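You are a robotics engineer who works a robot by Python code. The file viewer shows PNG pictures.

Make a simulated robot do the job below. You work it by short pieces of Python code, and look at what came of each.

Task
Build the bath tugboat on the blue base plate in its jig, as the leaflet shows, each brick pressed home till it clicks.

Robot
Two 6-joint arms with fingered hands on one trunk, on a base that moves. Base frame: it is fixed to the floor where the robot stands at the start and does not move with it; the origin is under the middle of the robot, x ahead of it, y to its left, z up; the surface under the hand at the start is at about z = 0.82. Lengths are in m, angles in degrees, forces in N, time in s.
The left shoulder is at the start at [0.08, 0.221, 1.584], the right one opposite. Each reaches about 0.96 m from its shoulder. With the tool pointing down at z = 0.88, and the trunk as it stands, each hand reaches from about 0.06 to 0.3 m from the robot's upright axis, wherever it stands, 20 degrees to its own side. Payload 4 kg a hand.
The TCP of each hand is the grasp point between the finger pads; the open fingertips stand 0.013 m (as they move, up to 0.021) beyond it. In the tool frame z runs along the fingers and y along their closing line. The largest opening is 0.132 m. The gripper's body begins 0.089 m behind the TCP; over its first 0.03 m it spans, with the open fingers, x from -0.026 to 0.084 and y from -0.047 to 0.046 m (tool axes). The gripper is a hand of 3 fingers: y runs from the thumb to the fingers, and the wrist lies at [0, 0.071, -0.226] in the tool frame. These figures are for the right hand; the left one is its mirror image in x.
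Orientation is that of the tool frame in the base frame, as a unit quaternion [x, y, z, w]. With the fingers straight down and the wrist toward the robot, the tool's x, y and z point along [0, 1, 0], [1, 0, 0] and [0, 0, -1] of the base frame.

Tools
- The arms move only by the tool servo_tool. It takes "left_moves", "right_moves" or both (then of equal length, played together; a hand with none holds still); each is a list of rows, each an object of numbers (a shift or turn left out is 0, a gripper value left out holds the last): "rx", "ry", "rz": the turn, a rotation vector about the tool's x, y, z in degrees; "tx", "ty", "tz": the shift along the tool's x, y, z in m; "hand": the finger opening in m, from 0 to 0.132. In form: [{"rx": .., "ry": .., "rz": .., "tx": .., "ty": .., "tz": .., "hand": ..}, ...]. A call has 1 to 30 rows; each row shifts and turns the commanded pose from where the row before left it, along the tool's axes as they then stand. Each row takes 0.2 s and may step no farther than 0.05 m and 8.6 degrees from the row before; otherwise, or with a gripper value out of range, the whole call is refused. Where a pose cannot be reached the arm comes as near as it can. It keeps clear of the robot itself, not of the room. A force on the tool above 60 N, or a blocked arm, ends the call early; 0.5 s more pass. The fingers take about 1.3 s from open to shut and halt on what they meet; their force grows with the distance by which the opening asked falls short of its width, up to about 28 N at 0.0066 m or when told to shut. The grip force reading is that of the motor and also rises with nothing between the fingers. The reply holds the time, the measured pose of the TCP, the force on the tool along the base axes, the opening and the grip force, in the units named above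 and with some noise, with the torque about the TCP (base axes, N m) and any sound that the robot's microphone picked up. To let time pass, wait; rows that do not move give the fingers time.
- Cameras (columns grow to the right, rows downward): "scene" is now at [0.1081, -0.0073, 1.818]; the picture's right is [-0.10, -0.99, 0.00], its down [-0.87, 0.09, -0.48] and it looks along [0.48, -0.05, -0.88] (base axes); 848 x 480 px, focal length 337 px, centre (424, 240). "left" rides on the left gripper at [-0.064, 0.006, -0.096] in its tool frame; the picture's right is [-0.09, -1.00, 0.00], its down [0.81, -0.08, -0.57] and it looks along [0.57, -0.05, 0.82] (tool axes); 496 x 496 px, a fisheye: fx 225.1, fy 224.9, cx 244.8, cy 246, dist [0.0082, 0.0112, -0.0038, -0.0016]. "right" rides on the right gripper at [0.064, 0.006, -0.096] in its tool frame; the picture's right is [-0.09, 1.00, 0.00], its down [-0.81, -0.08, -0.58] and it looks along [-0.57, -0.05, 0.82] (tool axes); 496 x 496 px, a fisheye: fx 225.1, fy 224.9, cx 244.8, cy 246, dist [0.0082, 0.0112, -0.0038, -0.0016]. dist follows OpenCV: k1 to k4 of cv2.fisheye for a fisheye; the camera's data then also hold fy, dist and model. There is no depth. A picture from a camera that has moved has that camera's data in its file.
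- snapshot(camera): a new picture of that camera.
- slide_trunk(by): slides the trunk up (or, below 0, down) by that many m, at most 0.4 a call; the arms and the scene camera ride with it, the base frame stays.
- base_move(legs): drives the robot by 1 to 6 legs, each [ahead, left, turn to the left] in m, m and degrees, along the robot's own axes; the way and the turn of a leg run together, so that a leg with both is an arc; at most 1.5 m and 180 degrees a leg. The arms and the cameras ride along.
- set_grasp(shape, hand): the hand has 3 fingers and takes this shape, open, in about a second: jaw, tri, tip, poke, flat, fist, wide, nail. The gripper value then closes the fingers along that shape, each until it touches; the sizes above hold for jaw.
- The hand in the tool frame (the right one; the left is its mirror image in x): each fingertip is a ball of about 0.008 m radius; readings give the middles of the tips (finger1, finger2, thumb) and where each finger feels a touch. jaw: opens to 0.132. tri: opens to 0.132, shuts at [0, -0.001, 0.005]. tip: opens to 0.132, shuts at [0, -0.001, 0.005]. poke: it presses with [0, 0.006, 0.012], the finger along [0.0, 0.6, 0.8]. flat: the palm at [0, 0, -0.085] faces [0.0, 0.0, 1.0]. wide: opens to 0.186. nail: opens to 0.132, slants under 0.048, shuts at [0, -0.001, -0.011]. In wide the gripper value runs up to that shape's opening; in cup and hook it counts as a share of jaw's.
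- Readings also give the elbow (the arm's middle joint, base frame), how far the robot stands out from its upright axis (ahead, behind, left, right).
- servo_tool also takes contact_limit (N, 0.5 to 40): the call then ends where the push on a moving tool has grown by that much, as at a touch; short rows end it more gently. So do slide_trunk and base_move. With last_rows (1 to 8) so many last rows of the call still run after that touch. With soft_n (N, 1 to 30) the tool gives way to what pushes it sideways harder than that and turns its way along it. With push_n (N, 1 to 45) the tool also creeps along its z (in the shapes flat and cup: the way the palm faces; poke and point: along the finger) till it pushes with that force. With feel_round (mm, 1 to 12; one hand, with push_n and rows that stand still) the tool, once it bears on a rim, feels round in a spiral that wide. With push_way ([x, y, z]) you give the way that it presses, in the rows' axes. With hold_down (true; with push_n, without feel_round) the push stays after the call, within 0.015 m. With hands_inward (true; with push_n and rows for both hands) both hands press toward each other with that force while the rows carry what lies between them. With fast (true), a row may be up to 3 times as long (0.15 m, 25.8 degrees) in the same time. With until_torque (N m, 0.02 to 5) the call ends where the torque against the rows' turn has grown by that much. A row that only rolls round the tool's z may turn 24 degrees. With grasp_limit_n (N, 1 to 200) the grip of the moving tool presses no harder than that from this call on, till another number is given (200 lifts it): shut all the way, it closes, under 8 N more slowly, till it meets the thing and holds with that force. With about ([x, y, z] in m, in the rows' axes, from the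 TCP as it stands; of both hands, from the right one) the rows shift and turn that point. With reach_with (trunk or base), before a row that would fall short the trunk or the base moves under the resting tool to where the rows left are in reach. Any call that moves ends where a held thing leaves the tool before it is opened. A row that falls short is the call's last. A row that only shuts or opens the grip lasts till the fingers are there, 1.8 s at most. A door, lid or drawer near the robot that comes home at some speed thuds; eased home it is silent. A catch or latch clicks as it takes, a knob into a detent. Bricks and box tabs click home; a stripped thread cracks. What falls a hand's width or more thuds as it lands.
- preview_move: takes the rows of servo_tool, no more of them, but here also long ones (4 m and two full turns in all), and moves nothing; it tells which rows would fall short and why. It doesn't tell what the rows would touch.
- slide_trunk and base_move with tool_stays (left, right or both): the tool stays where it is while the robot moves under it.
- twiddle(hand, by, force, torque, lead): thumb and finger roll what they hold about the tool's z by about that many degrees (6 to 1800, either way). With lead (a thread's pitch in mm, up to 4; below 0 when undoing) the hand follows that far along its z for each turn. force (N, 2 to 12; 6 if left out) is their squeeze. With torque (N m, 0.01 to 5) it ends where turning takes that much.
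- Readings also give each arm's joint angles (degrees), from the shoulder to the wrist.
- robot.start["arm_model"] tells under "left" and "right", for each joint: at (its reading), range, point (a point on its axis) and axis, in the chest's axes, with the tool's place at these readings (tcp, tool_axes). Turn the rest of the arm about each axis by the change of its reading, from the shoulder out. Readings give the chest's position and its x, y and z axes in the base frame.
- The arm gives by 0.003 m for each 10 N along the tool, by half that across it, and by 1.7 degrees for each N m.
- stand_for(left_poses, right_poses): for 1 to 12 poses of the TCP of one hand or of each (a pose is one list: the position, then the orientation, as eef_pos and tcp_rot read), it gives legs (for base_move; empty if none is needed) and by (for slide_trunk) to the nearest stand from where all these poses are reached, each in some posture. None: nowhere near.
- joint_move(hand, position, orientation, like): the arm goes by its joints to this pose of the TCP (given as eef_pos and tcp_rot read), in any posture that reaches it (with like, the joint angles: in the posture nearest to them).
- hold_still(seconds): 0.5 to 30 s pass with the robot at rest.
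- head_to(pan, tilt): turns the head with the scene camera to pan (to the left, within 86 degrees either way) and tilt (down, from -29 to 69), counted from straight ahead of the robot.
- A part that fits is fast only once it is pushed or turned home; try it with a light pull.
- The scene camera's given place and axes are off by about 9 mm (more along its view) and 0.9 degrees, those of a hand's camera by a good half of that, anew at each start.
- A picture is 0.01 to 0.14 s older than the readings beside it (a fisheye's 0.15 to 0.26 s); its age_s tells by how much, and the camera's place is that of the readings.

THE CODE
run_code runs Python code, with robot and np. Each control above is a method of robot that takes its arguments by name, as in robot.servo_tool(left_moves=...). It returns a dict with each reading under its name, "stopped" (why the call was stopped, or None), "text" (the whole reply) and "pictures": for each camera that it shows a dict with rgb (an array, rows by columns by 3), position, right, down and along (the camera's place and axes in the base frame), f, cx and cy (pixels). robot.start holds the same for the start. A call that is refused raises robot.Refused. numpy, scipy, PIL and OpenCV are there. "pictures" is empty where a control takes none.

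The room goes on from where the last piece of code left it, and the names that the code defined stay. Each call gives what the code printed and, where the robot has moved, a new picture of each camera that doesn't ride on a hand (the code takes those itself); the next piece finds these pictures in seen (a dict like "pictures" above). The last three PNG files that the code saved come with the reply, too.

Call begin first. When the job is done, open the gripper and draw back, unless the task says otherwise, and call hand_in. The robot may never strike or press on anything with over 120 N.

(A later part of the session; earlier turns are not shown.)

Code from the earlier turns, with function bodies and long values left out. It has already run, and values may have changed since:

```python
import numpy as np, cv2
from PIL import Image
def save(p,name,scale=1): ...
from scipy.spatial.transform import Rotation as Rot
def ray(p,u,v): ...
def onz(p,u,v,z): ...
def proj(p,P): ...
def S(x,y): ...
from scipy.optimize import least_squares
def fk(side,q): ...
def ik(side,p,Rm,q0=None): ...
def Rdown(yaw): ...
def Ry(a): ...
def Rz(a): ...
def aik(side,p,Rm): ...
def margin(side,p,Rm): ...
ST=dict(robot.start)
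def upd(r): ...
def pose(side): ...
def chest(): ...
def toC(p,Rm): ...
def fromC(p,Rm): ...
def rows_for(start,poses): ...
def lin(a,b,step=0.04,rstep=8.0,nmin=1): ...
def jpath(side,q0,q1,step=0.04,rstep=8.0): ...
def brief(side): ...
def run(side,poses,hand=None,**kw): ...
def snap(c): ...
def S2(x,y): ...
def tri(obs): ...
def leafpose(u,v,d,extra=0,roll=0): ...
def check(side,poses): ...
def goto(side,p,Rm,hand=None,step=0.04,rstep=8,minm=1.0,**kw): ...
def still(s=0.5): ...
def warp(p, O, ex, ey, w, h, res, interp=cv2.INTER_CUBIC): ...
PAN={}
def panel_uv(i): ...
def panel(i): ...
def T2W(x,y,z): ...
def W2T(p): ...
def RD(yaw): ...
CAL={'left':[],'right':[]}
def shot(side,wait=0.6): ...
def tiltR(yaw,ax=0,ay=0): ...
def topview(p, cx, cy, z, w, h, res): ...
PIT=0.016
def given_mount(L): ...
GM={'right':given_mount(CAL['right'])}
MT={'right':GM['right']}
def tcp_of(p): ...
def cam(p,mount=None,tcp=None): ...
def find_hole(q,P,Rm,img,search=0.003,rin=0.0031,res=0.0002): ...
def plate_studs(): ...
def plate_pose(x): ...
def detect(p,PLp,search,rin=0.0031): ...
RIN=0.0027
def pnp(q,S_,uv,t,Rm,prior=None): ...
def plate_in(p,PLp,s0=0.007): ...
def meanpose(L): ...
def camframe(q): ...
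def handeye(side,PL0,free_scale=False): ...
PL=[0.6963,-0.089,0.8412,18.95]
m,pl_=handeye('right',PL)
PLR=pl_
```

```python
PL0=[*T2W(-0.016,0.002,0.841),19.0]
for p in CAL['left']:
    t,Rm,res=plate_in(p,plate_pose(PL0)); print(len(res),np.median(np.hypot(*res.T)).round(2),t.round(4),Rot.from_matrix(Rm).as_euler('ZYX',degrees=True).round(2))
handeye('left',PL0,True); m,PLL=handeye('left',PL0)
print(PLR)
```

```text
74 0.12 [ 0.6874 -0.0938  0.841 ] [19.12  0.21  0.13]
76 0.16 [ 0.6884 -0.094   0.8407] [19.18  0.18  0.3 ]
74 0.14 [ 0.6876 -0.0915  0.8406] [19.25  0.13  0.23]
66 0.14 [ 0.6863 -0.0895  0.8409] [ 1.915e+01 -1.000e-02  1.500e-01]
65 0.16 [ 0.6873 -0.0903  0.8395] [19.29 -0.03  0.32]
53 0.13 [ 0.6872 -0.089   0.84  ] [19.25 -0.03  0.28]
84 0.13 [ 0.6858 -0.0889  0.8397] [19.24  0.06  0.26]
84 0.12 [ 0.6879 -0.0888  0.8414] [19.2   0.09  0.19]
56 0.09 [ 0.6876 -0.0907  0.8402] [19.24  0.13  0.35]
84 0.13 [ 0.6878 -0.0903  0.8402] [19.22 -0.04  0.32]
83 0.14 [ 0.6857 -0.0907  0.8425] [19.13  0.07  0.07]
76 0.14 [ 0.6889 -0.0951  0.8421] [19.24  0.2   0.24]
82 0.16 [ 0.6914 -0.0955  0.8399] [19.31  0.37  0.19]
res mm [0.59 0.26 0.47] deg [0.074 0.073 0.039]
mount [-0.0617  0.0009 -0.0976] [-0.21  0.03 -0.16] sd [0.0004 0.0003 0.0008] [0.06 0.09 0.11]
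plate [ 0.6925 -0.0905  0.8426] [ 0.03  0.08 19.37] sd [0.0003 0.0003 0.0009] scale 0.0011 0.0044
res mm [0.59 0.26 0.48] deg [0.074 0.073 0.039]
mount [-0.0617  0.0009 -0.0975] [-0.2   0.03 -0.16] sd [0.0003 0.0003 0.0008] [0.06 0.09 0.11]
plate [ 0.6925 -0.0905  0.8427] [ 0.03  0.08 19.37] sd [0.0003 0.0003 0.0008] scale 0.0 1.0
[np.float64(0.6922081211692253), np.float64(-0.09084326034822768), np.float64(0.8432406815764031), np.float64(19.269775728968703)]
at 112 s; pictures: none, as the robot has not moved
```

```python
MT['left']=m
TH=19.32; TC=np.array([0.6923,-0.0907,0.0]); ZS0=0.843
goto('left',T2W(0,0.10,0.93),RD(-178))
goto('right',T2W(0,-0.12,0.89),RD(175))
def grip(side,o,n=1,**kw): return upd(robot.servo_tool(**{side+'_moves':[dict(hand=float(o))]+[{}]*(n-1)},**kw))
ims=[];own=[]
def sideview(p,side,w=0.16,res=0.0004):
    t,Rm=pose(side); return warp(cam(p),t-Rm[:,1]*w/2-Rm[:,2]*0.13,Rm[:,1],Rm[:,2],w,0.16,res)
for shape in ('jaw','tri','tip','nail'):
    r=upd(robot.set_grasp(shape=shape,hand='left'))
    row=[]
    for o in (0.064,0.032,0.016):
        grip('left',o,3); print(shape,o,ST['left_opening'],ST['left_fingertips'])
        p=shot('right',0.5); row.append(sideview(p,'left'))
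        if o==0.032: own.append(snap('left')['rgb'])
    ims.append(np.hstack(row))
Image.fromarray(np.vstack(ims)).save('w0.png')
Image.fromarray(np.vstack([np.hstack(own[:2]),np.hstack(own[2:])])).resize((1488,1488),Image.LANCZOS).save('w1.png')
```

```text
jaw 0.064 0.0627 [[-0.0121, 0.0386, 0.0058], [0.0115, 0.0389, 0.0066], [0.0, -0.0408, 0.0042]]
jaw 0.032 0.0324 [[-0.0115, 0.0229, 0.0046], [0.012, 0.0228, 0.0048], [0.0, -0.0248, 0.0039]]
jaw 0.016 0.0163 [[-0.0117, 0.0161, 0.0042], [0.0119, 0.0163, 0.0053], [-0.0006, -0.0171, 0.0039]]
tri 0.064 0.0634 [[-0.0121, 0.0399, 0.0053], [0.0119, 0.0406, 0.006], [-0.0004, -0.0407, 0.0043]]
tri 0.032 0.0326 [[-0.0119, 0.0236, 0.0051], [0.0119, 0.0229, 0.0046], [-0.0003, -0.023, 0.0036]]
tri 0.016 0.0167 [[-0.0118, 0.0161, 0.0048], [0.0114, 0.0159, 0.0058], [0.0002, -0.017, 0.0039]]
tip 0.064 0.0639 [[-0.0118, 0.0407, 0.0052], [0.0118, 0.0391, 0.0041], [-0.0001, -0.0407, 0.0033]]
tip 0.032 0.0311 [[-0.0117, 0.0236, 0.0061], [0.0117, 0.024, 0.0055], [0.0002, -0.0252, 0.0038]]
tip 0.016 0.0171 [[-0.0126, 0.0158, 0.0055], [0.0122, 0.0151, 0.0047], [-0.0005, -0.0168, 0.004]]
nail 0.064 0.0642 [[-0.0119, 0.0407, -0.0002], [0.012, 0.0401, -0.0002], [0.0002, -0.0406, -0.0014]]
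nail 0.032 0.0306 [[-0.012, 0.0224, -0.0121], [0.0125, 0.0226, -0.0127], [0.0003, -0.0229, -0.0125]]
nail 0.016 0.0154 [[-0.0121, 0.0153, -0.0109], [0.012, 0.0165, -0.0103], [-0.0001, -0.0171, -0.0122]]
at 146 s; pictures: scene, w0.png, w1.png
```

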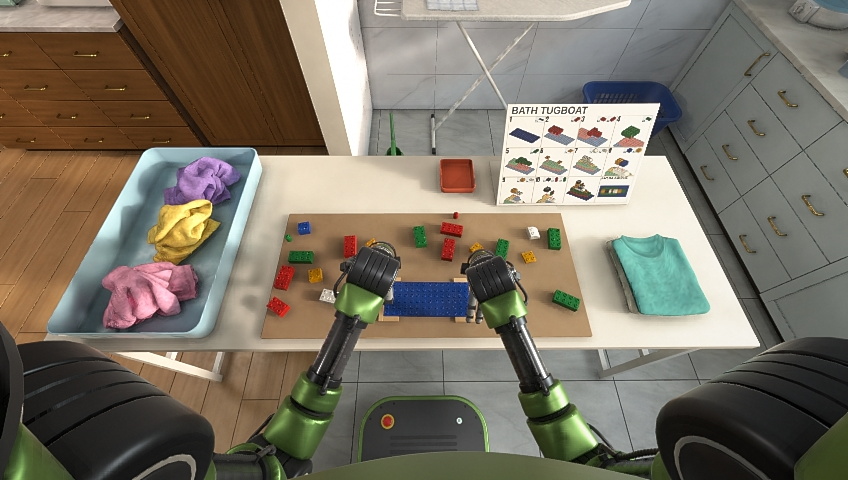

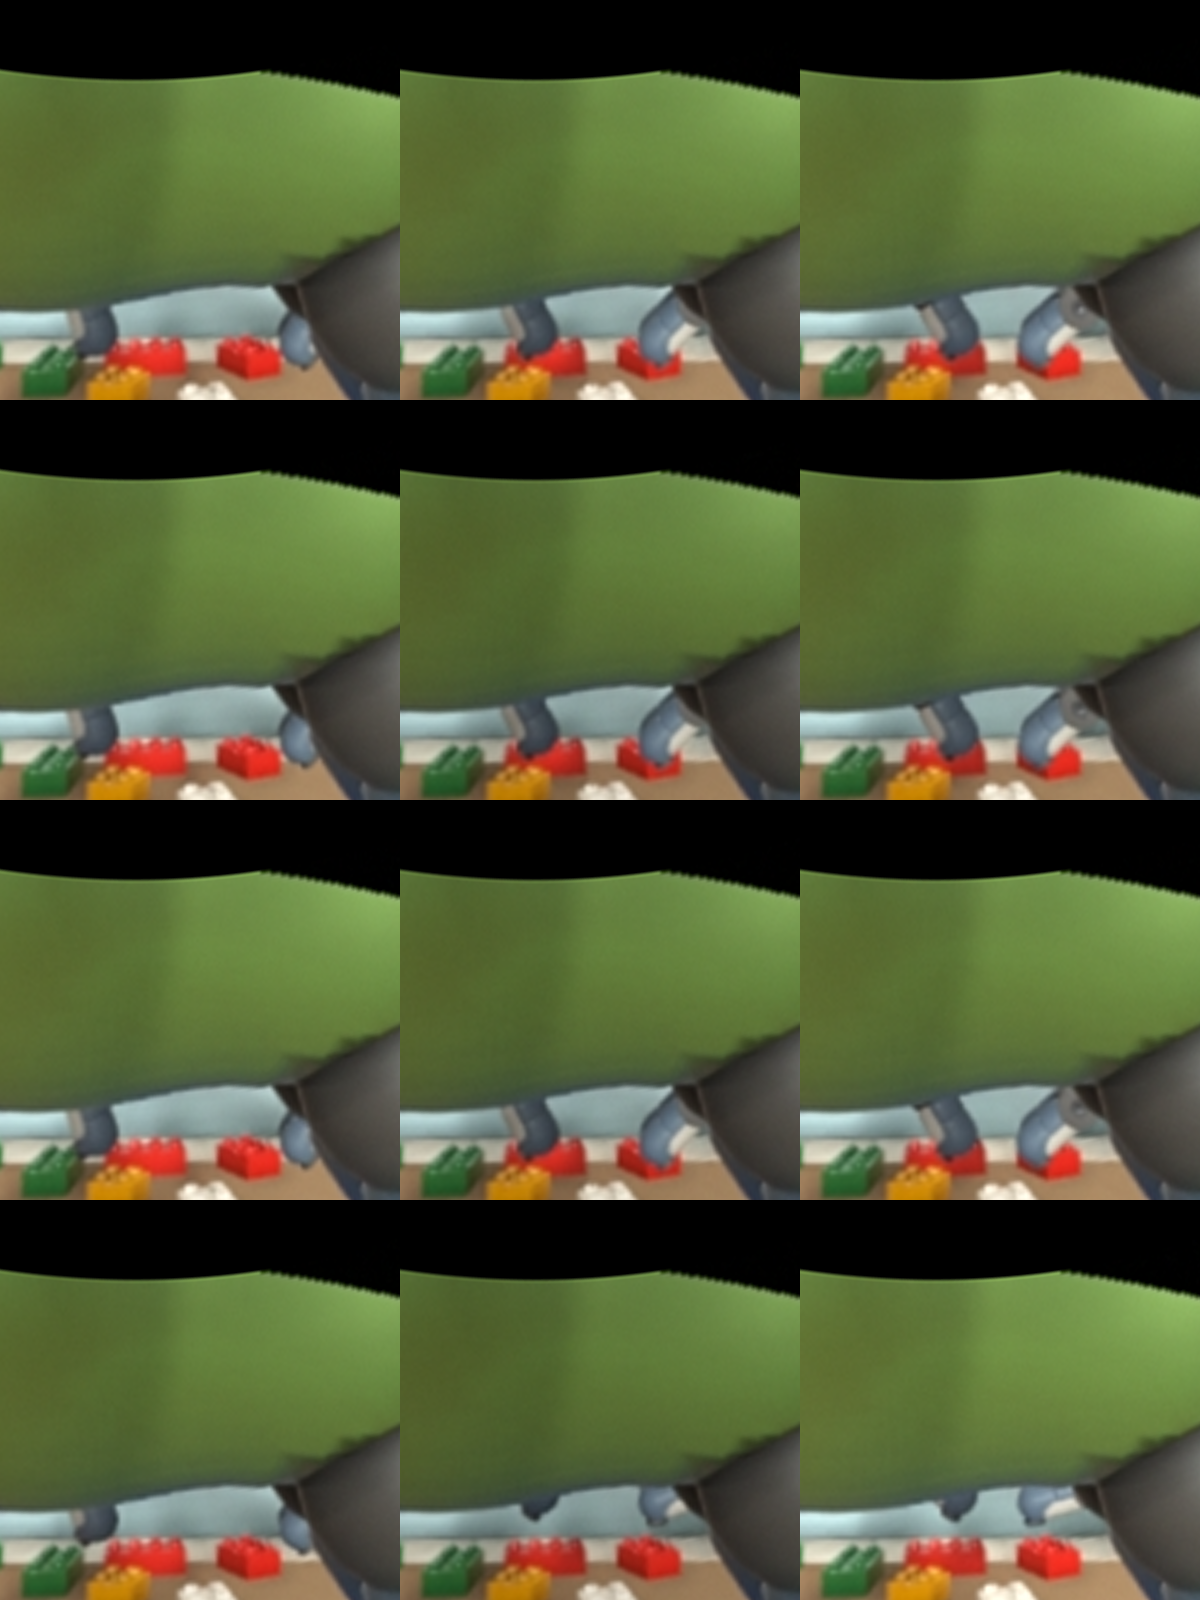

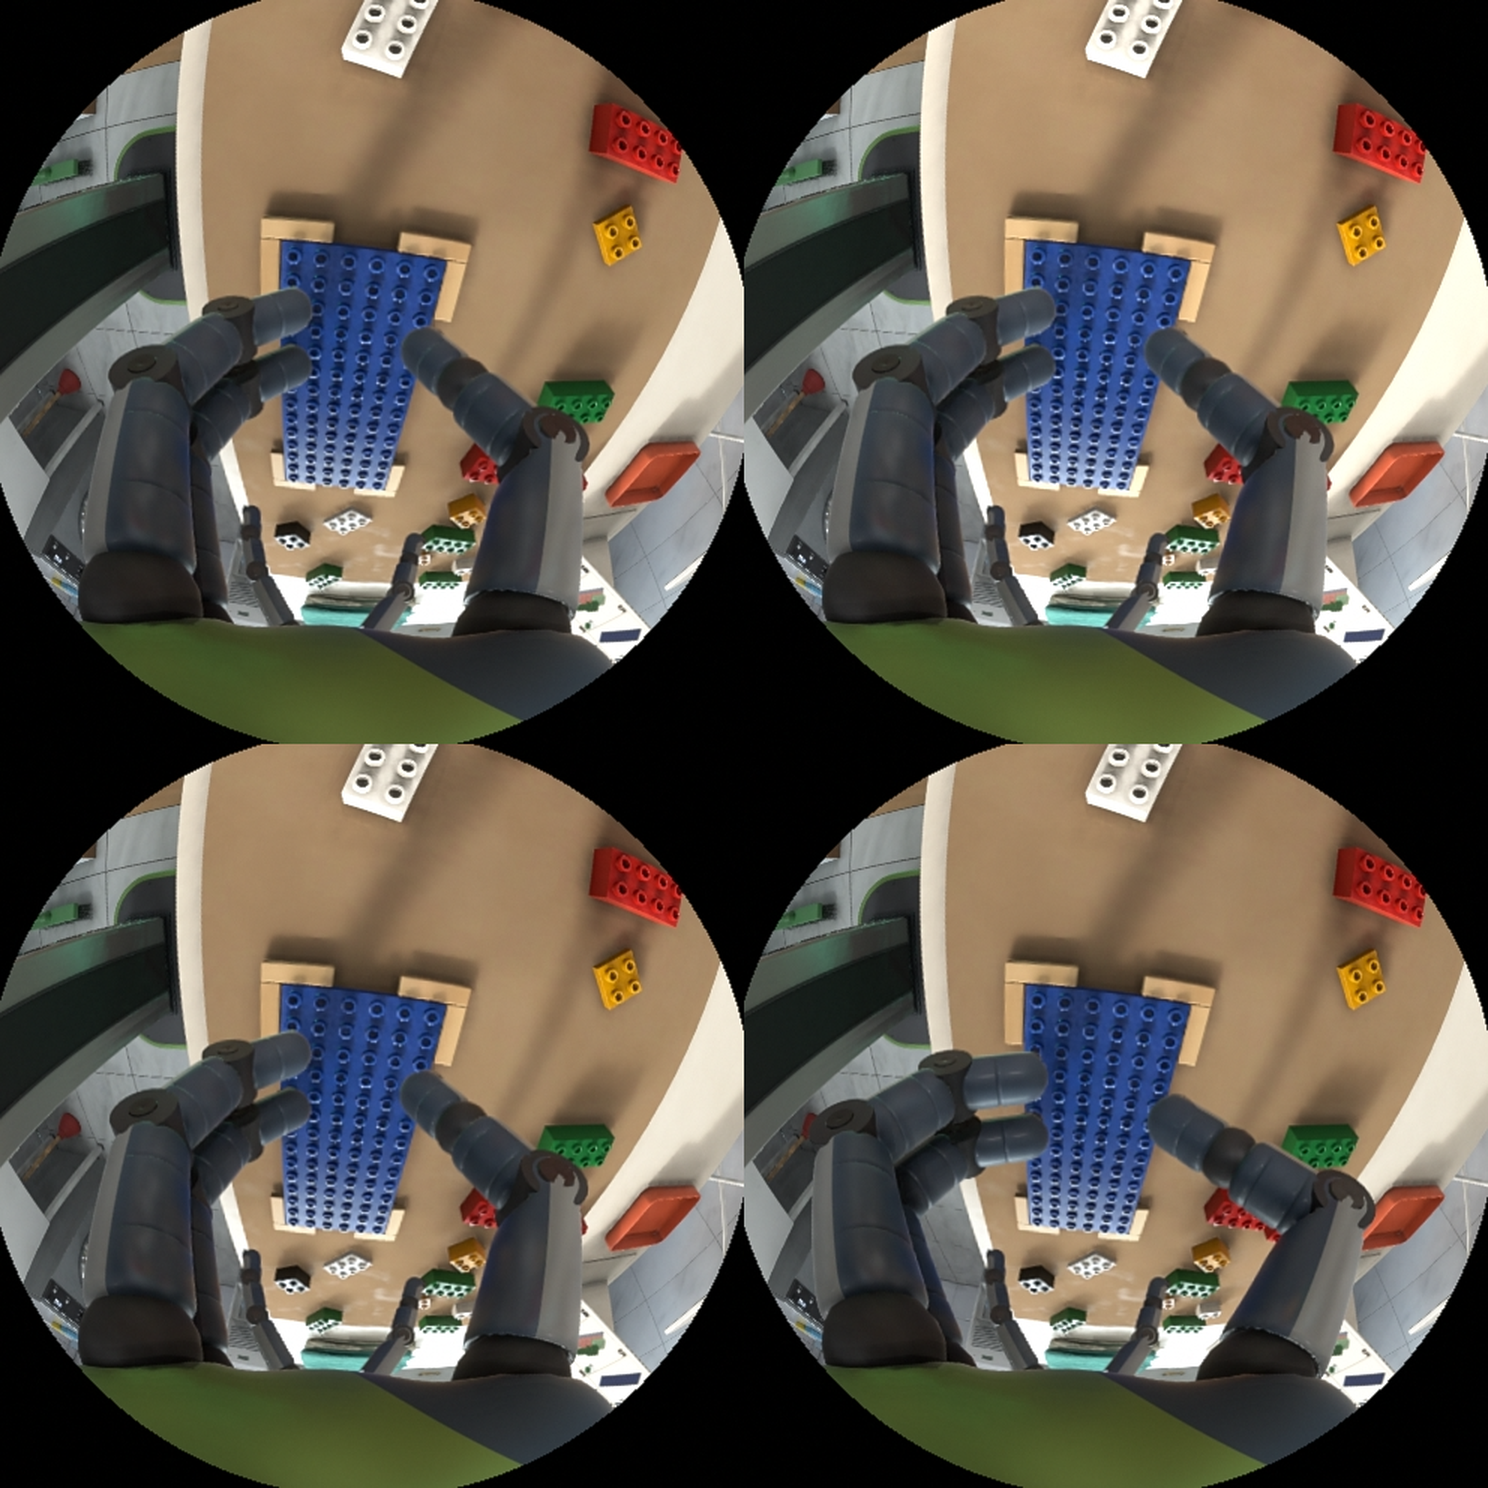

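```python
upd(robot.set_grasp(shape='jaw',hand='left'))
SV=[]
for side,L in (('left',[(0.14,0.15,-140),(0.17,0.28,-140),(0.0,0.26,-140),(-0.05,0.22,-140)]),('right',[(0.17,0.03,140),(0.23,-0.06,140),(0.21,-0.24,140),(0.02,-0.18,140),(0.04,-0.28,140)])):
    for x,y,yaw in L:
        try: goto(side,T2W(x,y,0.95),RD(yaw))
        except RuntimeError as e: print('skip',x,y,e); continue
        SV.append(shot(side))
def mosaic(L,cx,cy,z,w,h,res):
    ex=Rz(np.radians(TH))@[0,-1,0]; ey=Rz(np.radians(TH))@[-1,0,0]; O=T2W(cx,cy,z)-ex*w/2-ey*h/2
    X,Y=np.meshgrid((np.arange(int(w/res))+.5)*res,(np.arange(int(h/res))+.5)*res); P=O+X[...,None]*ex+Y[...,None]*ey
    best=np.full(X.shape,9.);out=np.zeros(X.shape+(3,),np.uint8)
    for p in L:
        q=cam(p); uv=proj(q,P).astype(np.float32); im=cv2.remap(p['rgb'],uv[...,0],uv[...,1],cv2.INTER_CUBIC)
        d=np.linalg.norm(P-q['position'],axis=-1)+(np.hypot(uv[...,0]-248,uv[...,1]-248)>245)+0.5*((uv[...,1]>190)&(np.abs(uv[...,0]-245)>100))+0.5*(uv[...,1]>400)
        m=d<best; out[m]=im[m]; best[m]=d[m]
    for y in np.arange(-0.4,0.41,0.05):
        u=int((cy+w/2-y)/res); cv2.line(out,(u,0),(u,12),(0,0,0),1); cv2.putText(out,'%.2f'%y,(u-20,28),0,0.5,(0,0,0),1)
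    for x in np.arange(-0.2,0.41,0.05):
        v=int((cx+h/2-x)/res); cv2.line(out,(0,v),(12,v),(0,0,0),1); cv2.putText(out,'%.2f'%x,(14,v+4),0,0.5,(0,0,0),1)
    return out
Image.fromarray(mosaic(SV,0.08,0,0.855,0.85,0.45,0.0005)).save('w0.png')
```

```text
at 167 s; pictures: scene, w0.png
```

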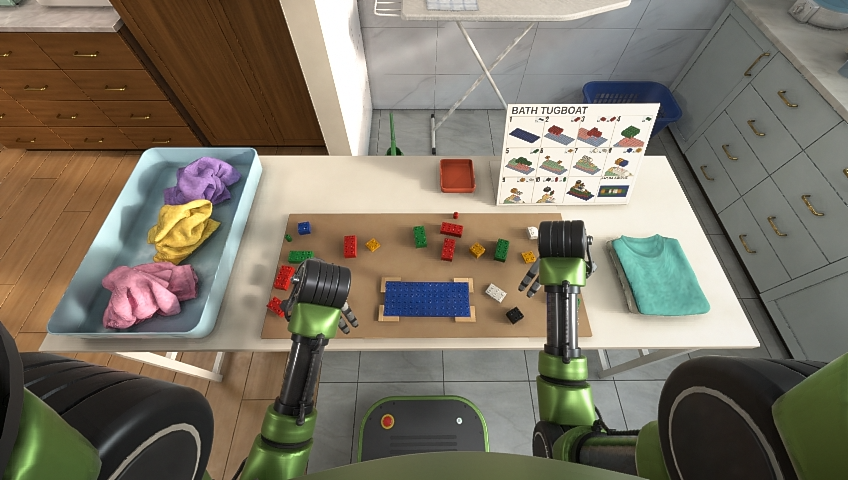

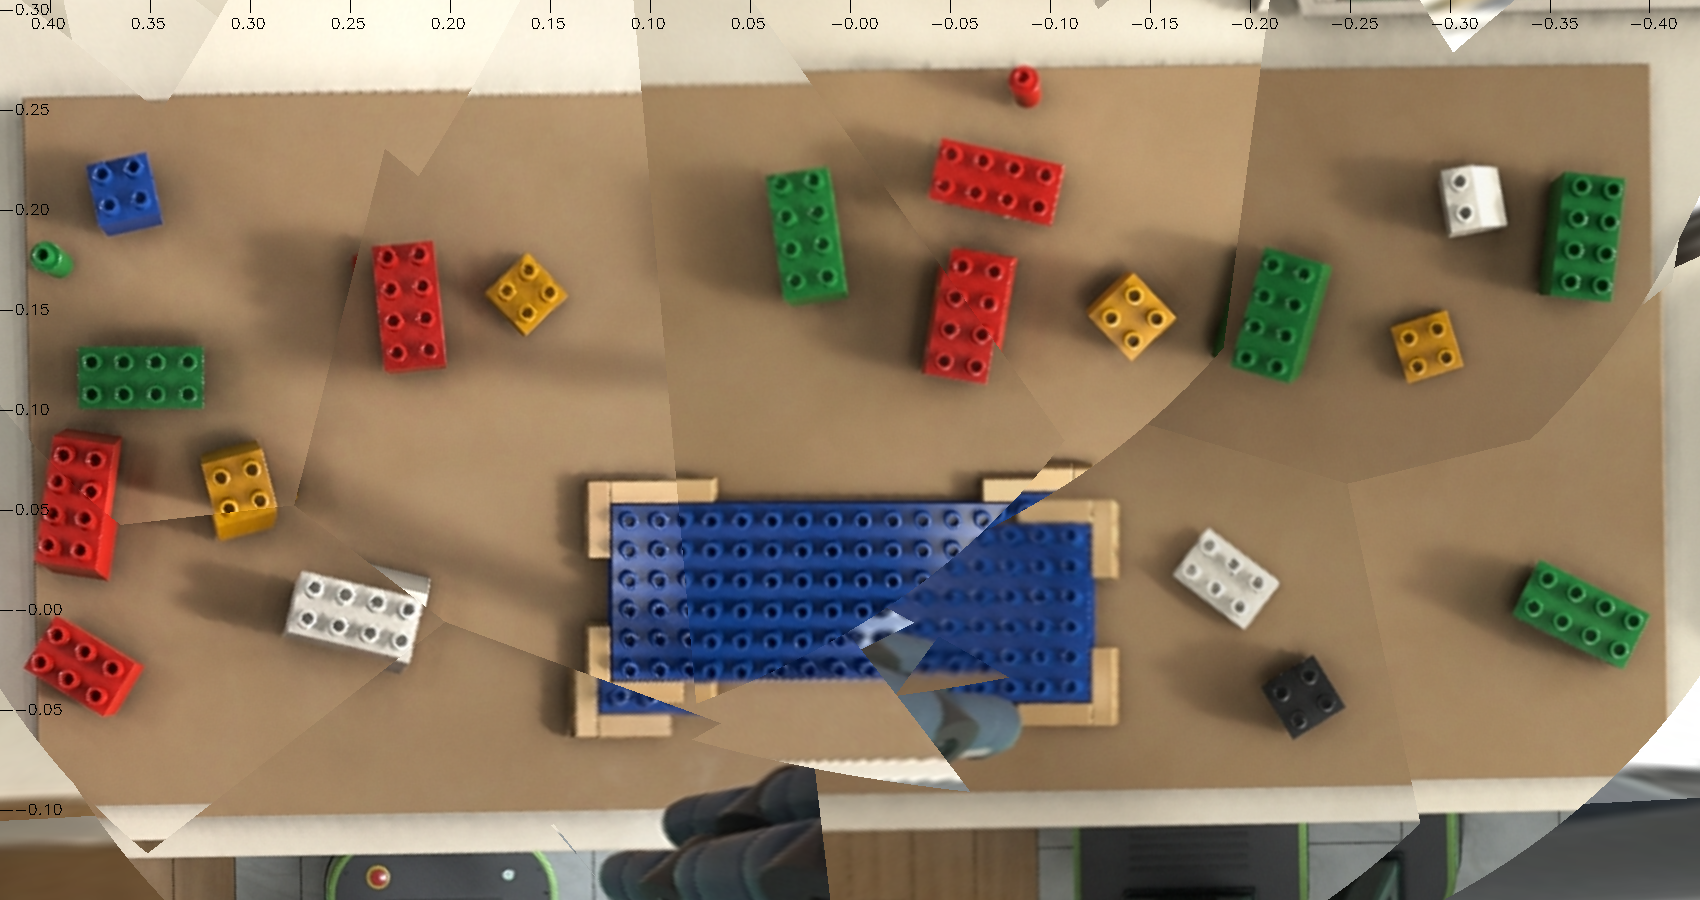

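```python
RAW=dict(B=(2,2,'b',[(102,174),(134,167),(109,205),(140,198)]),
G1=(4,2,'b',[(91,362),(188,362),(91,394),(188,394)]),
R1=(4,2,'b',[(63,455),(47,545),(95,460),(79,550)]),
R5=(3,2,'b',[(57,633),(113,668),(40,662),(96,695)]),
Y1=(2,2,'b',[(221,477),(252,469),(229,509),(260,500)]),
W1=(4,2,'b',[(315,588),(408,609),(307,619),(401,640)]),
R2=(4,2,'b',[(387,257),(397,352),(419,254),(429,349)]),
P1=(2,2,'p',[(528,270),(549,292),(507,291),(528,313)]),
G2=(4,2,'b',[(781,185),(796,280),(813,181),(828,276)]),
R3=(4,2,'b',[(963,266),(945,360),(995,271),(976,366)]),
R4=(4,2,'b',[(951,154),(1045,175),(944,186),(1038,206)]),
Y2=(2,2,'b',[(1134,295),(1156,319),(1111,318),(1133,341)]),
G3=(4,2,'b',[(1272,265),(1248,358),(1304,273),(1280,366)]),
P2=(2,2,'p',[(1409,337),(1438,329),(1417,367),(1446,358)]),
S=(2,2,'s',[(1460,182),(1491,177),(1465,213),(1496,208)]),
G4=(4,2,'b',[(1581,186),(1571,282),(1613,189),(1602,285)]),
W2=(3,2,'p',[(1210,546),(1257,582),(1192,570),(1239,606)]),
K=(2,2,'b',[(1282,692),(1310,676),(1299,720),(1327,704)]),
G5=(4,2,'b',[(1547,579),(1633,621),(1533,607),(1619,650)]),
Lg=(1,1,'r',[(46,255),(46,254),(46,255),(46,254)]),Lr=(1,1,'r',[(1024,78),(1024,77),(1024,78),(1024,77)]))
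BR_={}
for n,(nx,ny,kind,pts) in RAW.items():
    P=np.array([[0.305-v*0.0005,0.425-u*0.0005] for u,v in pts]); d=P[1]-P[0]+P[3]-P[2]
    studs=np.array([[(a-(nx-1)/2)*PIT,(b-(ny-1)/2)*PIT,0] for a in range(nx) for b in range(ny)])
    if kind=='s': studs=studs[studs[:,0]<0]
    BR_[n]=dict(n=n,nx=nx,ny=ny,kind=kind,h=0.0064 if kind=='p' else 0.0192,studs=studs,x=P.mean(0)[0],y=P.mean(0)[1],z=0.855,yaw=np.degrees(np.arctan2(d[1],d[0])))
def bpose(b): return T2W(b['x'],b['y'],b['z']),Rz(np.radians(b['yaw']+TH))
def det_studs(q,t,Rm,studs,search,mincos=0.7,mins=0.5):
    img=q['rgb'].astype(np.float32).max(2); out=[]
    for s in studs:
        P=t+Rm@s; d=q['position']-P
        if d@Rm[:,2]/np.linalg.norm(d)<mincos: continue
        f=find_hole(q,P,Rm,img,search,RIN)
        if f is None or f[2]<mins: continue
        out.append((*s,*proj(q,P+Rm@[f[0],f[1],0]),*f))
    return np.array(out).reshape(-1,8)
def fit_brick(b,L,freez=True,searches=(0.005,0.002),verbose=True):
    for search in searches:
        t,Rm=bpose(b); obs=[]
        for p in L:
            q=cam(p); D=det_studs(q,t,Rm,b['studs'],search,0.78)
            if len(D): obs.append((q,D))
        if not obs: print(b['n'],'not seen'); return
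        x0=np.array([b['x'],b['y'],b['z'],b['yaw']])
        def f(x):
            t=T2W(*x[:3]); Rm=Rz(np.radians(x[3]+TH))
            return np.r_[np.concatenate([(proj(q,t+D[:,:3]@Rm.T)-D[:,3:5]).ravel() for q,D in obs]),(x[2]-x0[2])*(20 if freez else 1e4),(x[3]-x0[3])*0.01]
        s=least_squares(f,x0,loss='soft_l1',f_scale=0.5,x_scale=[1e-3,1e-3,1e-3,1])
        b['x'],b['y'],b['z'],b['yaw']=map(float,s.x)
    if verbose: print('%-3s x %.4f y %.4f z %.4f yaw %.1f'%(b['n'],*s.x),[len(D) for q,D in obs],'res %.2f'%np.median(np.abs(s.fun)))
    return s
for b in BR_.values():
    if b['kind']=='p': b['z']=0.843
    fit_brick(b,SV,searches=(0.006,0.004,0.002))
```

```text
B   x 0.2117 y 0.3640 z 0.8558 yaw -77.3 [4] res 0.04
G1  x 0.1161 y 0.3545 z 0.8576 yaw -89.7 [1, 8, 1] res 0.10
R1  x 0.0533 y 0.3879 z 0.8585 yaw 171.4 [2, 8] res 0.12
R5  x -0.0282 y 0.3865 z 0.8568 yaw -121.4 [6, 6] res 0.29
Y1  x 0.0612 y 0.3051 z 0.8577 yaw -75.5 [4, 4, 2] res 0.11
W1  x -0.0026 y 0.2464 z 0.8563 yaw -103.1 [1, 3, 8, 8] res 0.23
R2  x 0.1523 y 0.2208 z 0.8564 yaw -174.4 [8, 8] res 0.43
P1  x 0.1625 y 0.1587 z 0.8441 yaw -136.4 [4, 1] res 0.11
G2  x 0.1894 y 0.0223 z 0.8549 yaw -171.9 [8, 8] res 0.23
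R3  x 0.1468 y -0.0599 z 0.8546 yaw 169.9 [8, 8] res 0.25
R4  x 0.2150 y -0.0724 z 0.8549 yaw -102.6 [8, 8] res 0.29
Y2  x 0.1459 y -0.1417 z 0.8555 yaw -136.0 [4, 4, 2] res 0.22
G3  x 0.1470 y -0.2132 z 0.8568 yaw 164.1 [2, 8, 1] res 0.10
P2  x 0.1293 y -0.2896 z 0.8430 yaw -72.2 [4, 1, 3] res 0.22
S   x 0.2077 y -0.3143 z 0.8552 yaw -79.9 [2] res 0.00
G4  x 0.1869 y -0.3707 z 0.8559 yaw 173.4 [8] res 0.03
W2  x 0.0194 y -0.1852 z 0.8438 yaw -126.8 [3, 6, 5] res 0.20
K   x -0.0440 y -0.2271 z 0.8570 yaw -58.4 [4, 4] res 0.04
G5  x -0.0024 y -0.3662 z 0.8589 yaw -116.5 [4, 8] res 0.24
Lg  x 0.1777 y 0.4037 z 0.8550 yaw 0.0 [1] res 0.00
Lr  x 0.2663 y -0.0870 z 0.8550 yaw 0.0 [1] res 0.00
at 167 s; pictures: none, as the robot has not moved
```

```python
HS=0.0045; ZM=ZS0-HS-0.0064
for b in BR_.values(): b['z']=ZM+b['h']+HS; b['on']='mat'
def finger_spheres(o):
    pts=[]
    for x,sg in((0.012,1),(-0.012,1),(0,-1)):
        for s in (0,0.005,0.01,0.016,0.024):
            pts.append([x,sg*(o/2+0.008+s*0.72),0.005-s*0.7])
    return np.array(pts)
def clearance(t,Rm,o,skip=()):
    P=t+finger_spheres(o)@Rm.T; best=(9,None)
    for n,b in BR_.items():
        if n in skip: continue
        c,Rb=bpose(b); L=(P-c)@Rb
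        hx,hy=b['nx']*PIT/2,b['ny']*PIT/2
        for (ax,ay,top) in ((hx,hy,-HS),(hx-0.0032,hy-0.0032,0)):
            d=np.linalg.norm(np.maximum(np.c_[np.abs(L[:,0])-ax,np.abs(L[:,1])-ay,L[:,2]-top],0),axis=1).min()-0.008
            if d<best[0]: best=(d,n)
    return best
def wrap(a): return (a+180)%360-180
def marg_at(side,p,Rm,cz):
    c,C=chest(); c=c.copy(); c[2]=cz
    return margin(side,C.T@(p-c),C.T@Rm)
CZ=(1.585,1.52,1.46,1.40,1.34)
for n,b in BR_.items():
    if b['kind']=='r': continue
    for k in range(4):
        psi=wrap(b['yaw']+90*k); w=(b['nx'] if k%2==0 else b['ny'])*PIT
        t=T2W(b['x'],b['y'],ZM+0.02); cl=clearance(t,RD(psi),w+0.008,(n,))
        for side in ('left','right'):
            ms=[marg_at(side,t,RD(psi),cz) for cz in CZ]
            if max(m for m,q in ms)>2:
                q=[q for m,q in ms if m>2][0]
                print('%-3s w%d psi %4d %-5s'%(n,w*1000,psi,side),'branch','+' if (q[6]<0)==(side=='right') else '-',[int(m) for m,q in ms],'clear %.0f %s'%(cl[0]*1000,cl[1]))
print()
for Y in (0.08,0,-0.064):
  for z in (0.86,0.88,0.95):
    for side in('left','right'):
        print(Y,z,side,{psi:[int(marg_at(side,T2W(0,Y,z),RD(psi),cz)[0]) for cz in CZ[:4]] for psi in (180,90,-90)})
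```

```text
, 20, 13] clear 17 Y1
G1  w32 psi    0 left  branch - [-99, 6, -7, -18, -27] clear 5 R1
G1  w64 psi   90 left  branch + [23, 20, 10, 2, -4] clear 8 R1
G1  w32 psi -179 left  branch + [23, 17, 14, 11, 9] clear -6 R1
R1  w64 psi  171 left  branch + [47, 39, 33, 29, 25] clear -8 G1
R1  w32 psi  -98 left  branch - [53, 43, 35, 27, 19] clear 15 Y1
R1  w32 psi  -98 right branch - [-99, -99, -99, -99, 27] clear 15 Y1
R1  w64 psi   -8 left  branch - [17, 0, -9, -19, -27] clear -7 G1
R1  w32 psi   81 left  branch + [22, 9, 0, -7, -15] clear 19 Y1
R5  w48 psi -121 left  branch - [48, 40, 35, 30, 21] clear 25 R1
R5  w32 psi  -31 left  branch - [16, 5, -3, -11, -18] clear 2 R1
R5  w48 psi   58 left  branch + [7, -4, -13, -22, -31] clear 13 R1
R5  w32 psi  148 left  branch + [50, 41, 33, 25, 17] clear 11 R1
Y1  w32 psi  -75 left  branch - [32, 22, 14, 6, 0] clear 18 R1
Y1  w32 psi  -75 right branch - [-99, -99, -99, 39, 41] clear 18 R1
Y1  w32 psi   14 left  branch + [11, -4, -15, -25, -34] clear -1 G1
Y1  w32 psi  104 left  branch + [35, 25, 17, 9, 2] clear 14 R1
Y1  w32 psi -165 right branch + [-99, -99, 22, 44, 38] clear 2 G1
W1  w64 psi -103 left  branch - [40, 32, 24, 16, 9] clear 27 Y1
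W1  w64 psi -103 right branch - [17, 30, 24, 20, 17] clear 27 Y1
W1  w32 psi  -13 left  branch - [4, -7, -17, -27, -36] clear 31 Y1
W1  w32 psi  -13 right branch - [-99, -99, 22, 9, 0] clear 31 Y1
W1  w64 psi   76 left  branch + [21, 11, 3, -4, -11] clear 17 Y1
W1  w32 psi  166 left  branch + [27, 21, 17, 14, 12] clear 43 Y1
W1  w32 psi  166 right branch + [-99, 32, 39, 31, 23] clear 43 Y1
R2  w64 psi -174 left  branch - [3, 1, 0, 0, -1] clear 46 P1
R2  w64 psi -174 right branch + [-99, -99, 24, 41, 36] clear 46 P1
R2  w32 psi  -84 left  branch - [17, 26, 17, 9, 2] clear 8 P1
R2  w32 psi  -84 right branch - [-99, -99, -99, 38, 40] clear 8 P1
R2  w64 psi    5 left  branch + [-99, 14, -6, -17, -27] clear 39 P1
R2  w32 psi   95 left  branch + [30, 32, 23, 15, 8] clear 8 P1
P1  w32 psi -136 left  branch - [42, 52, 44, 35, 27] clear 16 R2
P1  w32 psi -136 right branch - [-99, 6, 2, 0, 0] clear 16 R2
P1  w32 psi  -46 left  branch - [-99, 14, 1, -9, -17] clear 8 R2
P1  w32 psi  -46 right branch - [-99, -99, -99, 23, 16] clear 8 R2
P1  w32 psi   43 left  branch + [-99, 18, 4, -5, -13] clear 7 R2
P1  w32 psi  133 left  branch + [46, 49, 43, 38, 33] clear 3 R2
P1  w32 psi  133 right branch + [-99, -99, -99, 30, 21] clear 3 R2
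G2  w64 psi -171 left  branch - [17, 39, 32, 27, 23] clear 36 R3
G2  w64 psi -171 right branch + [-99, 21, 16, 13, 11] clear 36 R3
G2  w32 psi  -81 left  branch - [-99, -99, 20, 6, -2] clear 13 R4
G2  w32 psi  -81 right branch - [-99, 22, 37, 28, 21] clear 13 R4
G2  w32 psi   98 left  branch + [-99, 38, 42, 34, 26] clear 14 R4
G2  w32 psi   98 right branch + [-99, -99, 24, 12, 4] clear 14 R4
R3  w64 psi  169 left  branch - [27, 25, 20, 16, 14] clear -5 R4
R3  w64 psi  169 right branch + [46, 36, 30, 26, 22] clear -5 R4
R3  w32 psi -100 left  branch - [-99, -99, 20, 9, 1] clear 10 Y2
R3  w32 psi -100 right branch - [38, 46, 37, 29, 22] clear 10 Y2
R3  w32 psi   79 left  branch + [-99, 35, 37, 28, 21] clear 13 Y2
R3  w32 psi   79 right branch + [-99, 19, 8, 0, -8] clear 13 Y2
R4  w64 psi -102 left  branch - [-99, -99, -99, -99, 14] clear 19 G2
R4  w64 psi -102 right branch - [-99, 37, 42, 33, 26] clear 19 G2
R4  w64 psi   77 left  branch + [-99, -99, -99, 35, 26] clear 15 G2
R4  w64 psi   77 right branch + [-99, -99, 20, 7, -1] clear 15 G2
R4  w32 psi  167 left  branch - [-99, 21, 16, 12, 10] clear -5 R3
R4  w32 psi  167 right branch + [17, 38, 31, 26, 22] clear -5 R3
Y2  w32 psi -136 left  branch - [-99, -99, 25, 28, 20] clear 6 G3
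Y2  w32 psi -136 right branch - [53, 43, 37, 33, 28] clear 6 G3
Y2  w32 psi  -46 right branch - [-99, 14, 3, -5, -13] clear 15 G3
Y2  w32 psi   43 left  branch + [-99, -99, -99, 21, 11] clear 13 G3
Y2  w32 psi   43 right branch + [-99, 10, -3, -13, -21] clear 13 G3
Y2  w32 psi  133 left  branch + [-99, 11, 7, 4, 3] clear 23 R3
Y2  w32 psi  133 right branch + [48, 48, 40, 32, 24] clear 23 R3
G3  w64 psi  164 left  branch - [-99, -99, 33, 27, 23] clear 37 Y2
G3  w64 psi  164 right branch + [25, 19, 15, 12, 10] clear 37 Y2
G3  w32 psi -105 right branch - [43, 37, 29, 21, 14] clear 10 Y2
G3  w64 psi  -15 right branch - [-99, 7, -7, -18, -27] clear 45 W2
G3  w32 psi   74 left  branch + [-99, -99, -99, 32, 34] clear 2 Y2
G3  w32 psi   74 right branch + [18, 20, 10, 2, -4] clear 2 Y2
P2  w32 psi  -72 right branch - [22, 15, 5, -2, -10] clear 18 G4
P2  w32 psi   17 right branch + [-99, 5, -7, -17, -26] clear 15 S
P2  w32 psi  107 left  branch + [-99, -99, -99, 29, 25] clear 14 G3
P2  w32 psi  107 right branch + [51, 42, 34, 26, 18] clear 14 G3
P2  w32 psi -162 left  branch - [-99, -99, -99, -99, 16] clear 25 S
P2  w32 psi -162 right branch - [40, 32, 27, 23, 20] clear 25 S
S   w32 psi  -79 right branch - [-99, -99, 17, 7, 0] clear -3 G4
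S   w32 psi  100 right branch + [-99, 42, 36, 27, 20] clear 0 G4
S   w32 psi -169 right branch - [35, 25, 20, 17, 14] clear 13 G4
G4  w64 psi  173 right branch - [14, 8, 5, 3, 2] clear 41 S
G4  w32 psi  -96 right branch - [-99, 25, 20, 11, 4] clear -2 S
G4  w32 psi   83 right branch + [-99, 39, 29, 21, 14] clear -3 S
W2  w48 psi -126 left  branch - [-99, 22, 19, 10, 3] clear 4 K
W2  w48 psi -126 right branch - [58, 49, 41, 32, 24] clear 4 K
W2  w32 psi  -36 right branch - [10, 0, -10, -18, -26] clear 43 K
W2  w48 psi   53 left  branch + [-99, 40, 30, 22, 15] clear 8 K
W2  w48 psi   53 right branch + [12, 0, -8, -16, -24] clear 8 K
W2  w32 psi  143 left  branch - [18, 11, 8, 6, 4] clear 31 K
W2  w32 psi  143 right branch + [58, 51, 40, 31, 23] clear 31 K
K   w32 psi  -58 left  branch - [-99, -99, 8, -10, -21] clear 39 W2
K   w32 psi  -58 right branch - [13, 3, -5, -13, -21] clear 39 W2
K   w32 psi   31 left  branch + [-99, 33, 23, 14, 7] clear 12 W2
K   w32 psi   31 right branch + [5, -5, -14, -24, -32] clear 12 W2
K   w32 psi  121 right branch + [50, 42, 34, 25, 16] clear 34 W2
K   w32 psi -148 left  branch - [-99, 35, 25, 17, 10] clear 13 W2
K   w32 psi -148 right branch - [48, 43, 31, 22, 13] clear 13 W2
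G5  w64 psi -116 right branch - [32, 23, 16, 8, 1] clear 85 K
G5  w32 psi  -26 right branch - [5, -7, -18, -28, -37] clear 90 K
G5  w64 psi   63 left  branch + [-99, -99, -99, 15, 40] clear 75 K
G5  w64 psi   63 right branch + [29, 20, 12, 4, -2] clear 75 K
G5  w32 psi  153 left  branch - [-99, -99, -99, 37, 33] clear 80 K

0.08 0.86 left {180: [33, 27, 23, 19], 90: [43, 35, 27, 19], -90: [19, 9, 0, -6]}
0.08 0.86 right {180: [59, 50, 44, 36], 90: [21, 6, -3, -12], -90: [59, 50, 41, 33]}
0.08 0.88 left {180: [31, 25, 21, 18], 90: [41, 32, 24, 16], -90: [15, 6, -1, -9]}
0.08 0.88 right {180: [56, 48, 42, 33], 90: [15, 2, -6, -15], -90: [56, 47, 38, 30]}
0.08 0.95 left {180: [25, 21, 17, 14], 90: [31, 23, 15, 7], -90: [5, -3, -10, -17]}
0.08 0.95 right {180: [47, 41, 32, 23], 90: [1, -8, -16, -23], -90: [46, 37, 29, 20]}
0 0.86 left {180: [47, 40, 35, 30], 90: [51, 42, 34, 26], -90: [17, 6, -2, -10]}
0 0.86 right {180: [48, 41, 35, 31], 90: [16, 5, -3, -11], -90: [52, 43, 35, 27]}
0 0.88 left {180: [45, 38, 33, 28], 90: [49, 40, 32, 24], -90: [13, 3, -5, -13]}
0 0.88 right {180: [46, 39, 34, 29], 90: [13, 2, -6, -13], -90: [49, 40, 32, 24]}
0 0.95 left {180: [37, 32, 28, 24], 90: [39, 30, 22, 14], -90: [2, -6, -14, -21]}
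0 0.95 right {180: [38, 33, 29, 24], 90: [1, -7, -15, -22], -90: [39, 31, 22, 14]}
-0.064 0.86 left {180: [56, 48, 42, 37], 90: [57, 48, 40, 31], -90: [20, 6, -3, -11]}
-0.064 0.86 right {180: [37, 31, 26, 22], 90: [17, 7, 0, -8], -90: [45, 36, 29, 21]}
-0.064 0.88 left {180: [53, 45, 40, 34], 90: [54, 45, 37, 29], -90: [15, 2, -6, -14]}
-0.064 0.88 right {180: [35, 29, 25, 21], 90: [14, 4, -3, -10], -90: [42, 34, 26, 18]}
-0.064 0.95 left {180: [45, 39, 33, 24], 90: [44, 36, 27, 19], -90: [2, -7, -15, -22]}
-0.064 0.95 right {180: [29, 24, 21, 17], 90: [4, -4, -12, -19], -90: [33, 25, 17, 9]}
at 167 s; pictures: none, as the robot has not moved
```

```python
ZP=ZS0-HS   # top face of the base plate
def ray_hits(c,P,t,Rb,half):
    # does the segment from camera c to points P cross the box (centre t, axes Rb, half sizes)?
    o=(c-t)@Rb; d=(P-c)@Rb; d=np.where(np.abs(d)<1e-9,1e-9,d)
    t1=(-half-o)/d; t2=(half-o)/d
    lo=np.minimum(t1,t2).max(-1); hi=np.maximum(t1,t2).min(-1)
    return (lo<hi)&(lo<1)&(hi>0)
def bbox(b,t,Rb,grow=0.0,studs=True):
    top=0 if studs else -HS; bot=-HS-b['h']
    return t+Rb[:,2]*(top+bot)/2,Rb,np.array([b['nx']*PIT/2+grow,b['ny']*PIT/2+grow,(top-bot)/2])
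def model_studs():
    L=[T2W(0,0,ZS0)+plate_studs()@Rz(np.radians(TH)).T]; own=[['plate']*84]
    for b in BR_.values():
        if b['on']=='model':
            t,Rb=bpose(b); L.append(t+b['studs']@Rb.T); own.append([b['n']]*len(b['studs']))
    return np.vstack(L),np.array(sum(own,[]))
def localize(p,held=None,verbose=False,s0=0.003):
    """tool pose, corrected against the plate and the bricks on it"""
    tcp=meanpose([tcp_of(p),p['tcp']]); t0,R0_=tcp
    S_,own=model_studs(); img=p['rgb'].astype(np.float32).max(2); RT=Rz(np.radians(TH))
    q=cam(p,tcp=tcp); vis=np.ones(len(S_),bool)
    ring=[np.array(o) for o in([0.004,0,0.0005],[-0.004,0,0.0005],[0,0.004,0.0005],[0,-0.004,0.0005])]
    boxes=[(b['n'],bbox(b,*bpose(b),0,False)) for b in BR_.values() if b['on']=='model']
    if held is not None:
        b,(th,Rh)=held; boxes.append(('held',bbox(b,t0+R0_@th,R0_@Rh,0.001)))
    for n,bx in boxes:
        for o in ring: vis&=~(ray_hits(q['position'],S_+RT@o,*bx)&(own!=n))
    d=q['position']-S_; vis&=d[:,2]/np.linalg.norm(d,axis=1)>0.66
    fs=t0+finger_spheres(ST[p['side']+'_opening'] if 'tips' not in p else p['tips'][0][1]-p['tips'][2][1]-0.016)@R0_.T
    u=-d/np.linalg.norm(d,axis=1,keepdims=True)
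    for f_ in fs:
        w=f_-q['position']; vis&=np.linalg.norm(w-(u@w)[:,None]*u,axis=1)>0.012
    for search in (s0,0.0012):
        q=cam(p,tcp=tcp); O_=[]
        for P in S_[vis]:
            f=find_hole(q,P,RT,img,search,RIN)
            if f is not None and f[2]>0.6: O_.append((*P,*proj(q,P+RT@[f[0],f[1],0])))
        O_=np.array(O_).reshape(-1,5)
        if len(O_)<3: print('localize: too few studs'); p['loc']=tcp; p['nloc']=0; return tcp
        def f(x):
            qq=cam(p,tcp=(t0+x[:3],Rot.from_rotvec(x[3:]).as_matrix()@R0_))
            return np.r_[((proj(qq,O_[:,:3])-O_[:,3:])/0.25).ravel(),x[:3]/[0.001,0.001,0.0007],x[3:]/np.radians([0.1,0.1,0.2])]
        s=least_squares(f,np.zeros(6),loss='soft_l1',f_scale=1.5,x_scale=1e-3)
        tcp=(t0+s.x[:3],Rot.from_rotvec(s.x[3:]).as_matrix()@R0_)
    p['loc']=tcp; p['nloc']=len(O_); p['O']=O_
    if verbose: print('loc n',len(O_),'res %.2f'%(0.25*np.median(np.abs(s.fun[:-6]))),'corr mm',(RT.T@s.x[:3]*1000).round(2),'deg',np.degrees(s.x[3:]).round(2))
    return tcp
def tstr(P):
    t,Rm=P; e=Rot.from_matrix(Rm@RD(180).T).as_rotvec(); 
    Rt=Rz(np.radians(TH)).T@Rm
    return 'T %s yaw %.2f zaxis %s'%((W2T(t)*1000).round(2),np.degrees(np.arctan2(Rt[1,1],Rt[0,1])),np.degrees(Rt[:2,2]).round(2))
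def step(side,dT=(0,0,0),rv=(0,0,0),n=1,**kw):
    """relative step: dT in table axes (m), rv rotation vector in table axes (deg)"""
    t,Rm=pose(side); RT=Rz(np.radians(TH))
    b=(t+RT@np.array(dT,float),Rot.from_rotvec(RT@np.radians(rv)).as_matrix()@Rm)
    return run(side,lin((t,Rm),b,0.04,8,n),**kw)
r=upd(robot.slide_trunk(by=0.065)); print(ST['chest position'])
goto('left',T2W(0.0,0.27,0.98),RD(-130))
goto('right',T2W(0,0.048,0.89),RD(180))
prev=None
for d in [(0,0,0),(0,0,0),(0.0003,0,0),(0.0003,0,0),(-0.0006,0,0),(0,0.0003,0),(0,0.0003,0),(0,-0.0006,0),(0.001,0.001,0),(-0.001,-0.001,0),(0,0,-0.005),(0,0,-0.005),(0,0,-0.005),(0,0,0.015)]:
    step('right',d); p=shot('right'); P=localize(p)
    print(np.array(d)*1000,p['nloc'],tstr(P),'| read',(W2T(p['tcp'][0])*1000).round(1))
```

```text
[0.3007, -0.2272, 1.5182]
[0 0 0] 75 T [  3.18  48.31 891.1 ] yaw 180.00 zaxis [-0.13 -0.02] | read [  2.4  49.3 891.1]
[0 0 0] 75 T [  3.17  48.22 891.12] yaw 179.99 zaxis [-0.12 -0.01] | read [  2.5  49.2 891.1]
[0.3 0.  0. ] 75 T [  3.17  48.22 891.09] yaw 180.00 zaxis [-0.14 -0.03] | read [  2.5  49.2 891.1]
[0.3 0.  0. ] 75 T [  3.16  48.22 891.12] yaw 179.99 zaxis [-0.13 -0.02] | read [  2.5  49.2 891.1]
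[-0.6  0.   0. ] 75 T [  3.17  48.22 891.12] yaw 179.99 zaxis [-0.13 -0.02] | read [  2.5  49.2 891.1]
[0.  0.3 0. ] 73 T [  2.09  48.61 890.44] yaw 179.98 zaxis [-0.17 -0.04] | read [  1.5  49.5 890.4]
[0.  0.3 0. ] 74 T [  3.    49.05 890.86] yaw 179.98 zaxis [-0.18 -0.05] | read [  2.   48.7 890.5]
[ 0.  -0.6  0. ] 73 T [  2.94  48.5  890.22] yaw 179.99 zaxis [-0.19 -0.07] | read [  2.6  48.3 890.8]
[1. 1. 0.] 74 T [  2.81  49.94 890.75] yaw 179.99 zaxis [-0.18 -0.01] | read [  3.1  50.4 890.8]
[-1. -1.  0.] 74 T [  2.08  48.76 890.52] yaw 180.00 zaxis [-0.22  0.03] | read [  0.9  48.2 889.7]
[ 0.  0. -5.] 74 T [  1.99  49.22 885.81] yaw 179.99 zaxis [-0.19 -0.06] | read [  2.3  49.1 885.9]
[ 0.  0. -5.] 72 T [  1.84  48.59 880.16] yaw -179.99 zaxis [-0.19 -0.05] | read [  1.3  48.8 880. ]
[ 0.  0. -5.] 71 T [  2.42  48.51 874.6 ] yaw 180.00 zaxis [-0.2  -0.08] | read [  2.4  49.5 874. ]
[ 0.  0. 15.] 74 T [  2.2   48.42 889.79] yaw 179.99 zaxis [-0.13 -0.03] | read [  1.   47.9 890.3]
at 187 s; pictures: scene
```

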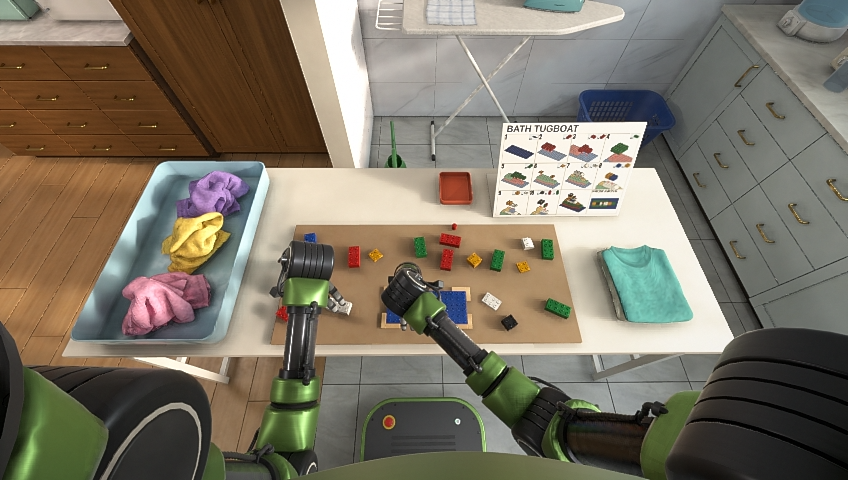

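```python
goto('right',T2W(0.0,-0.25,0.96),RD(140))
goto('left',T2W(0.05,0.30,0.98),RD(-170)); pa=shot('left')
goto('left',T2W(0.05,0.33,0.93),RD(-100)); pb=shot('left')
save(pa,'l.png',2); save(pb,'r.png',2)
```

```text
Traceback (most recent call last):
  File "code33", line 3, in <module>
    goto('left',T2W(0.05,0.30,0.98),RD(-170)); pa=shot('left')
    ~~~~^^^^^^^^^^^^^^^^^^^^^^^^^^^^^^^^^^^^^
  File "code14", line 10, in goto
    if ms.min()<minm: raise RuntimeError('margin %s'%ms.round(0))
                      ^^^^^^^^^^^^^^^^^^^^^^^^^^^^^^^^^^^^^^^^^^^
RuntimeError: margin [29. 26. 18.  9. -0. -7.]
at 189 s; pictures: scene
```

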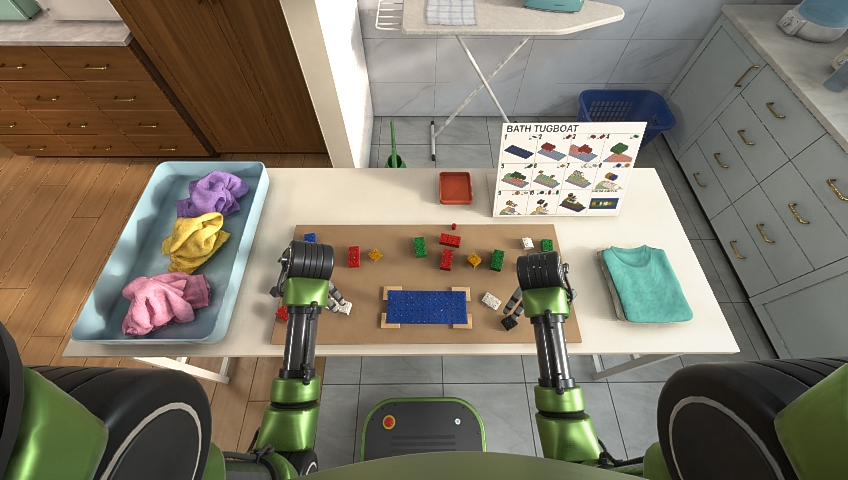

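```python
pa=shot('left')
goto('left',T2W(0.053,0.36,0.96),RD(-100),hand=0.042); pb=shot('left')
save(pa,'l.png',2); save(pb,'r.png',2)
sc=snap('scene')
for z in (0.9,0.92,0.94): print(z,W2T(onz(sc,228,335,z)).round(3),W2T(onz(sc,268,172,z)).round(3))
```

```text
0.9 [-0.105  0.499  0.9  ] [0.43  0.533 0.9  ]
0.92 [-0.109  0.488  0.92 ] [0.413 0.521 0.92 ]
0.94 [-0.114  0.476  0.94 ] [0.395 0.509 0.94 ]
at 192 s; pictures: scene, l.png, r.png
```

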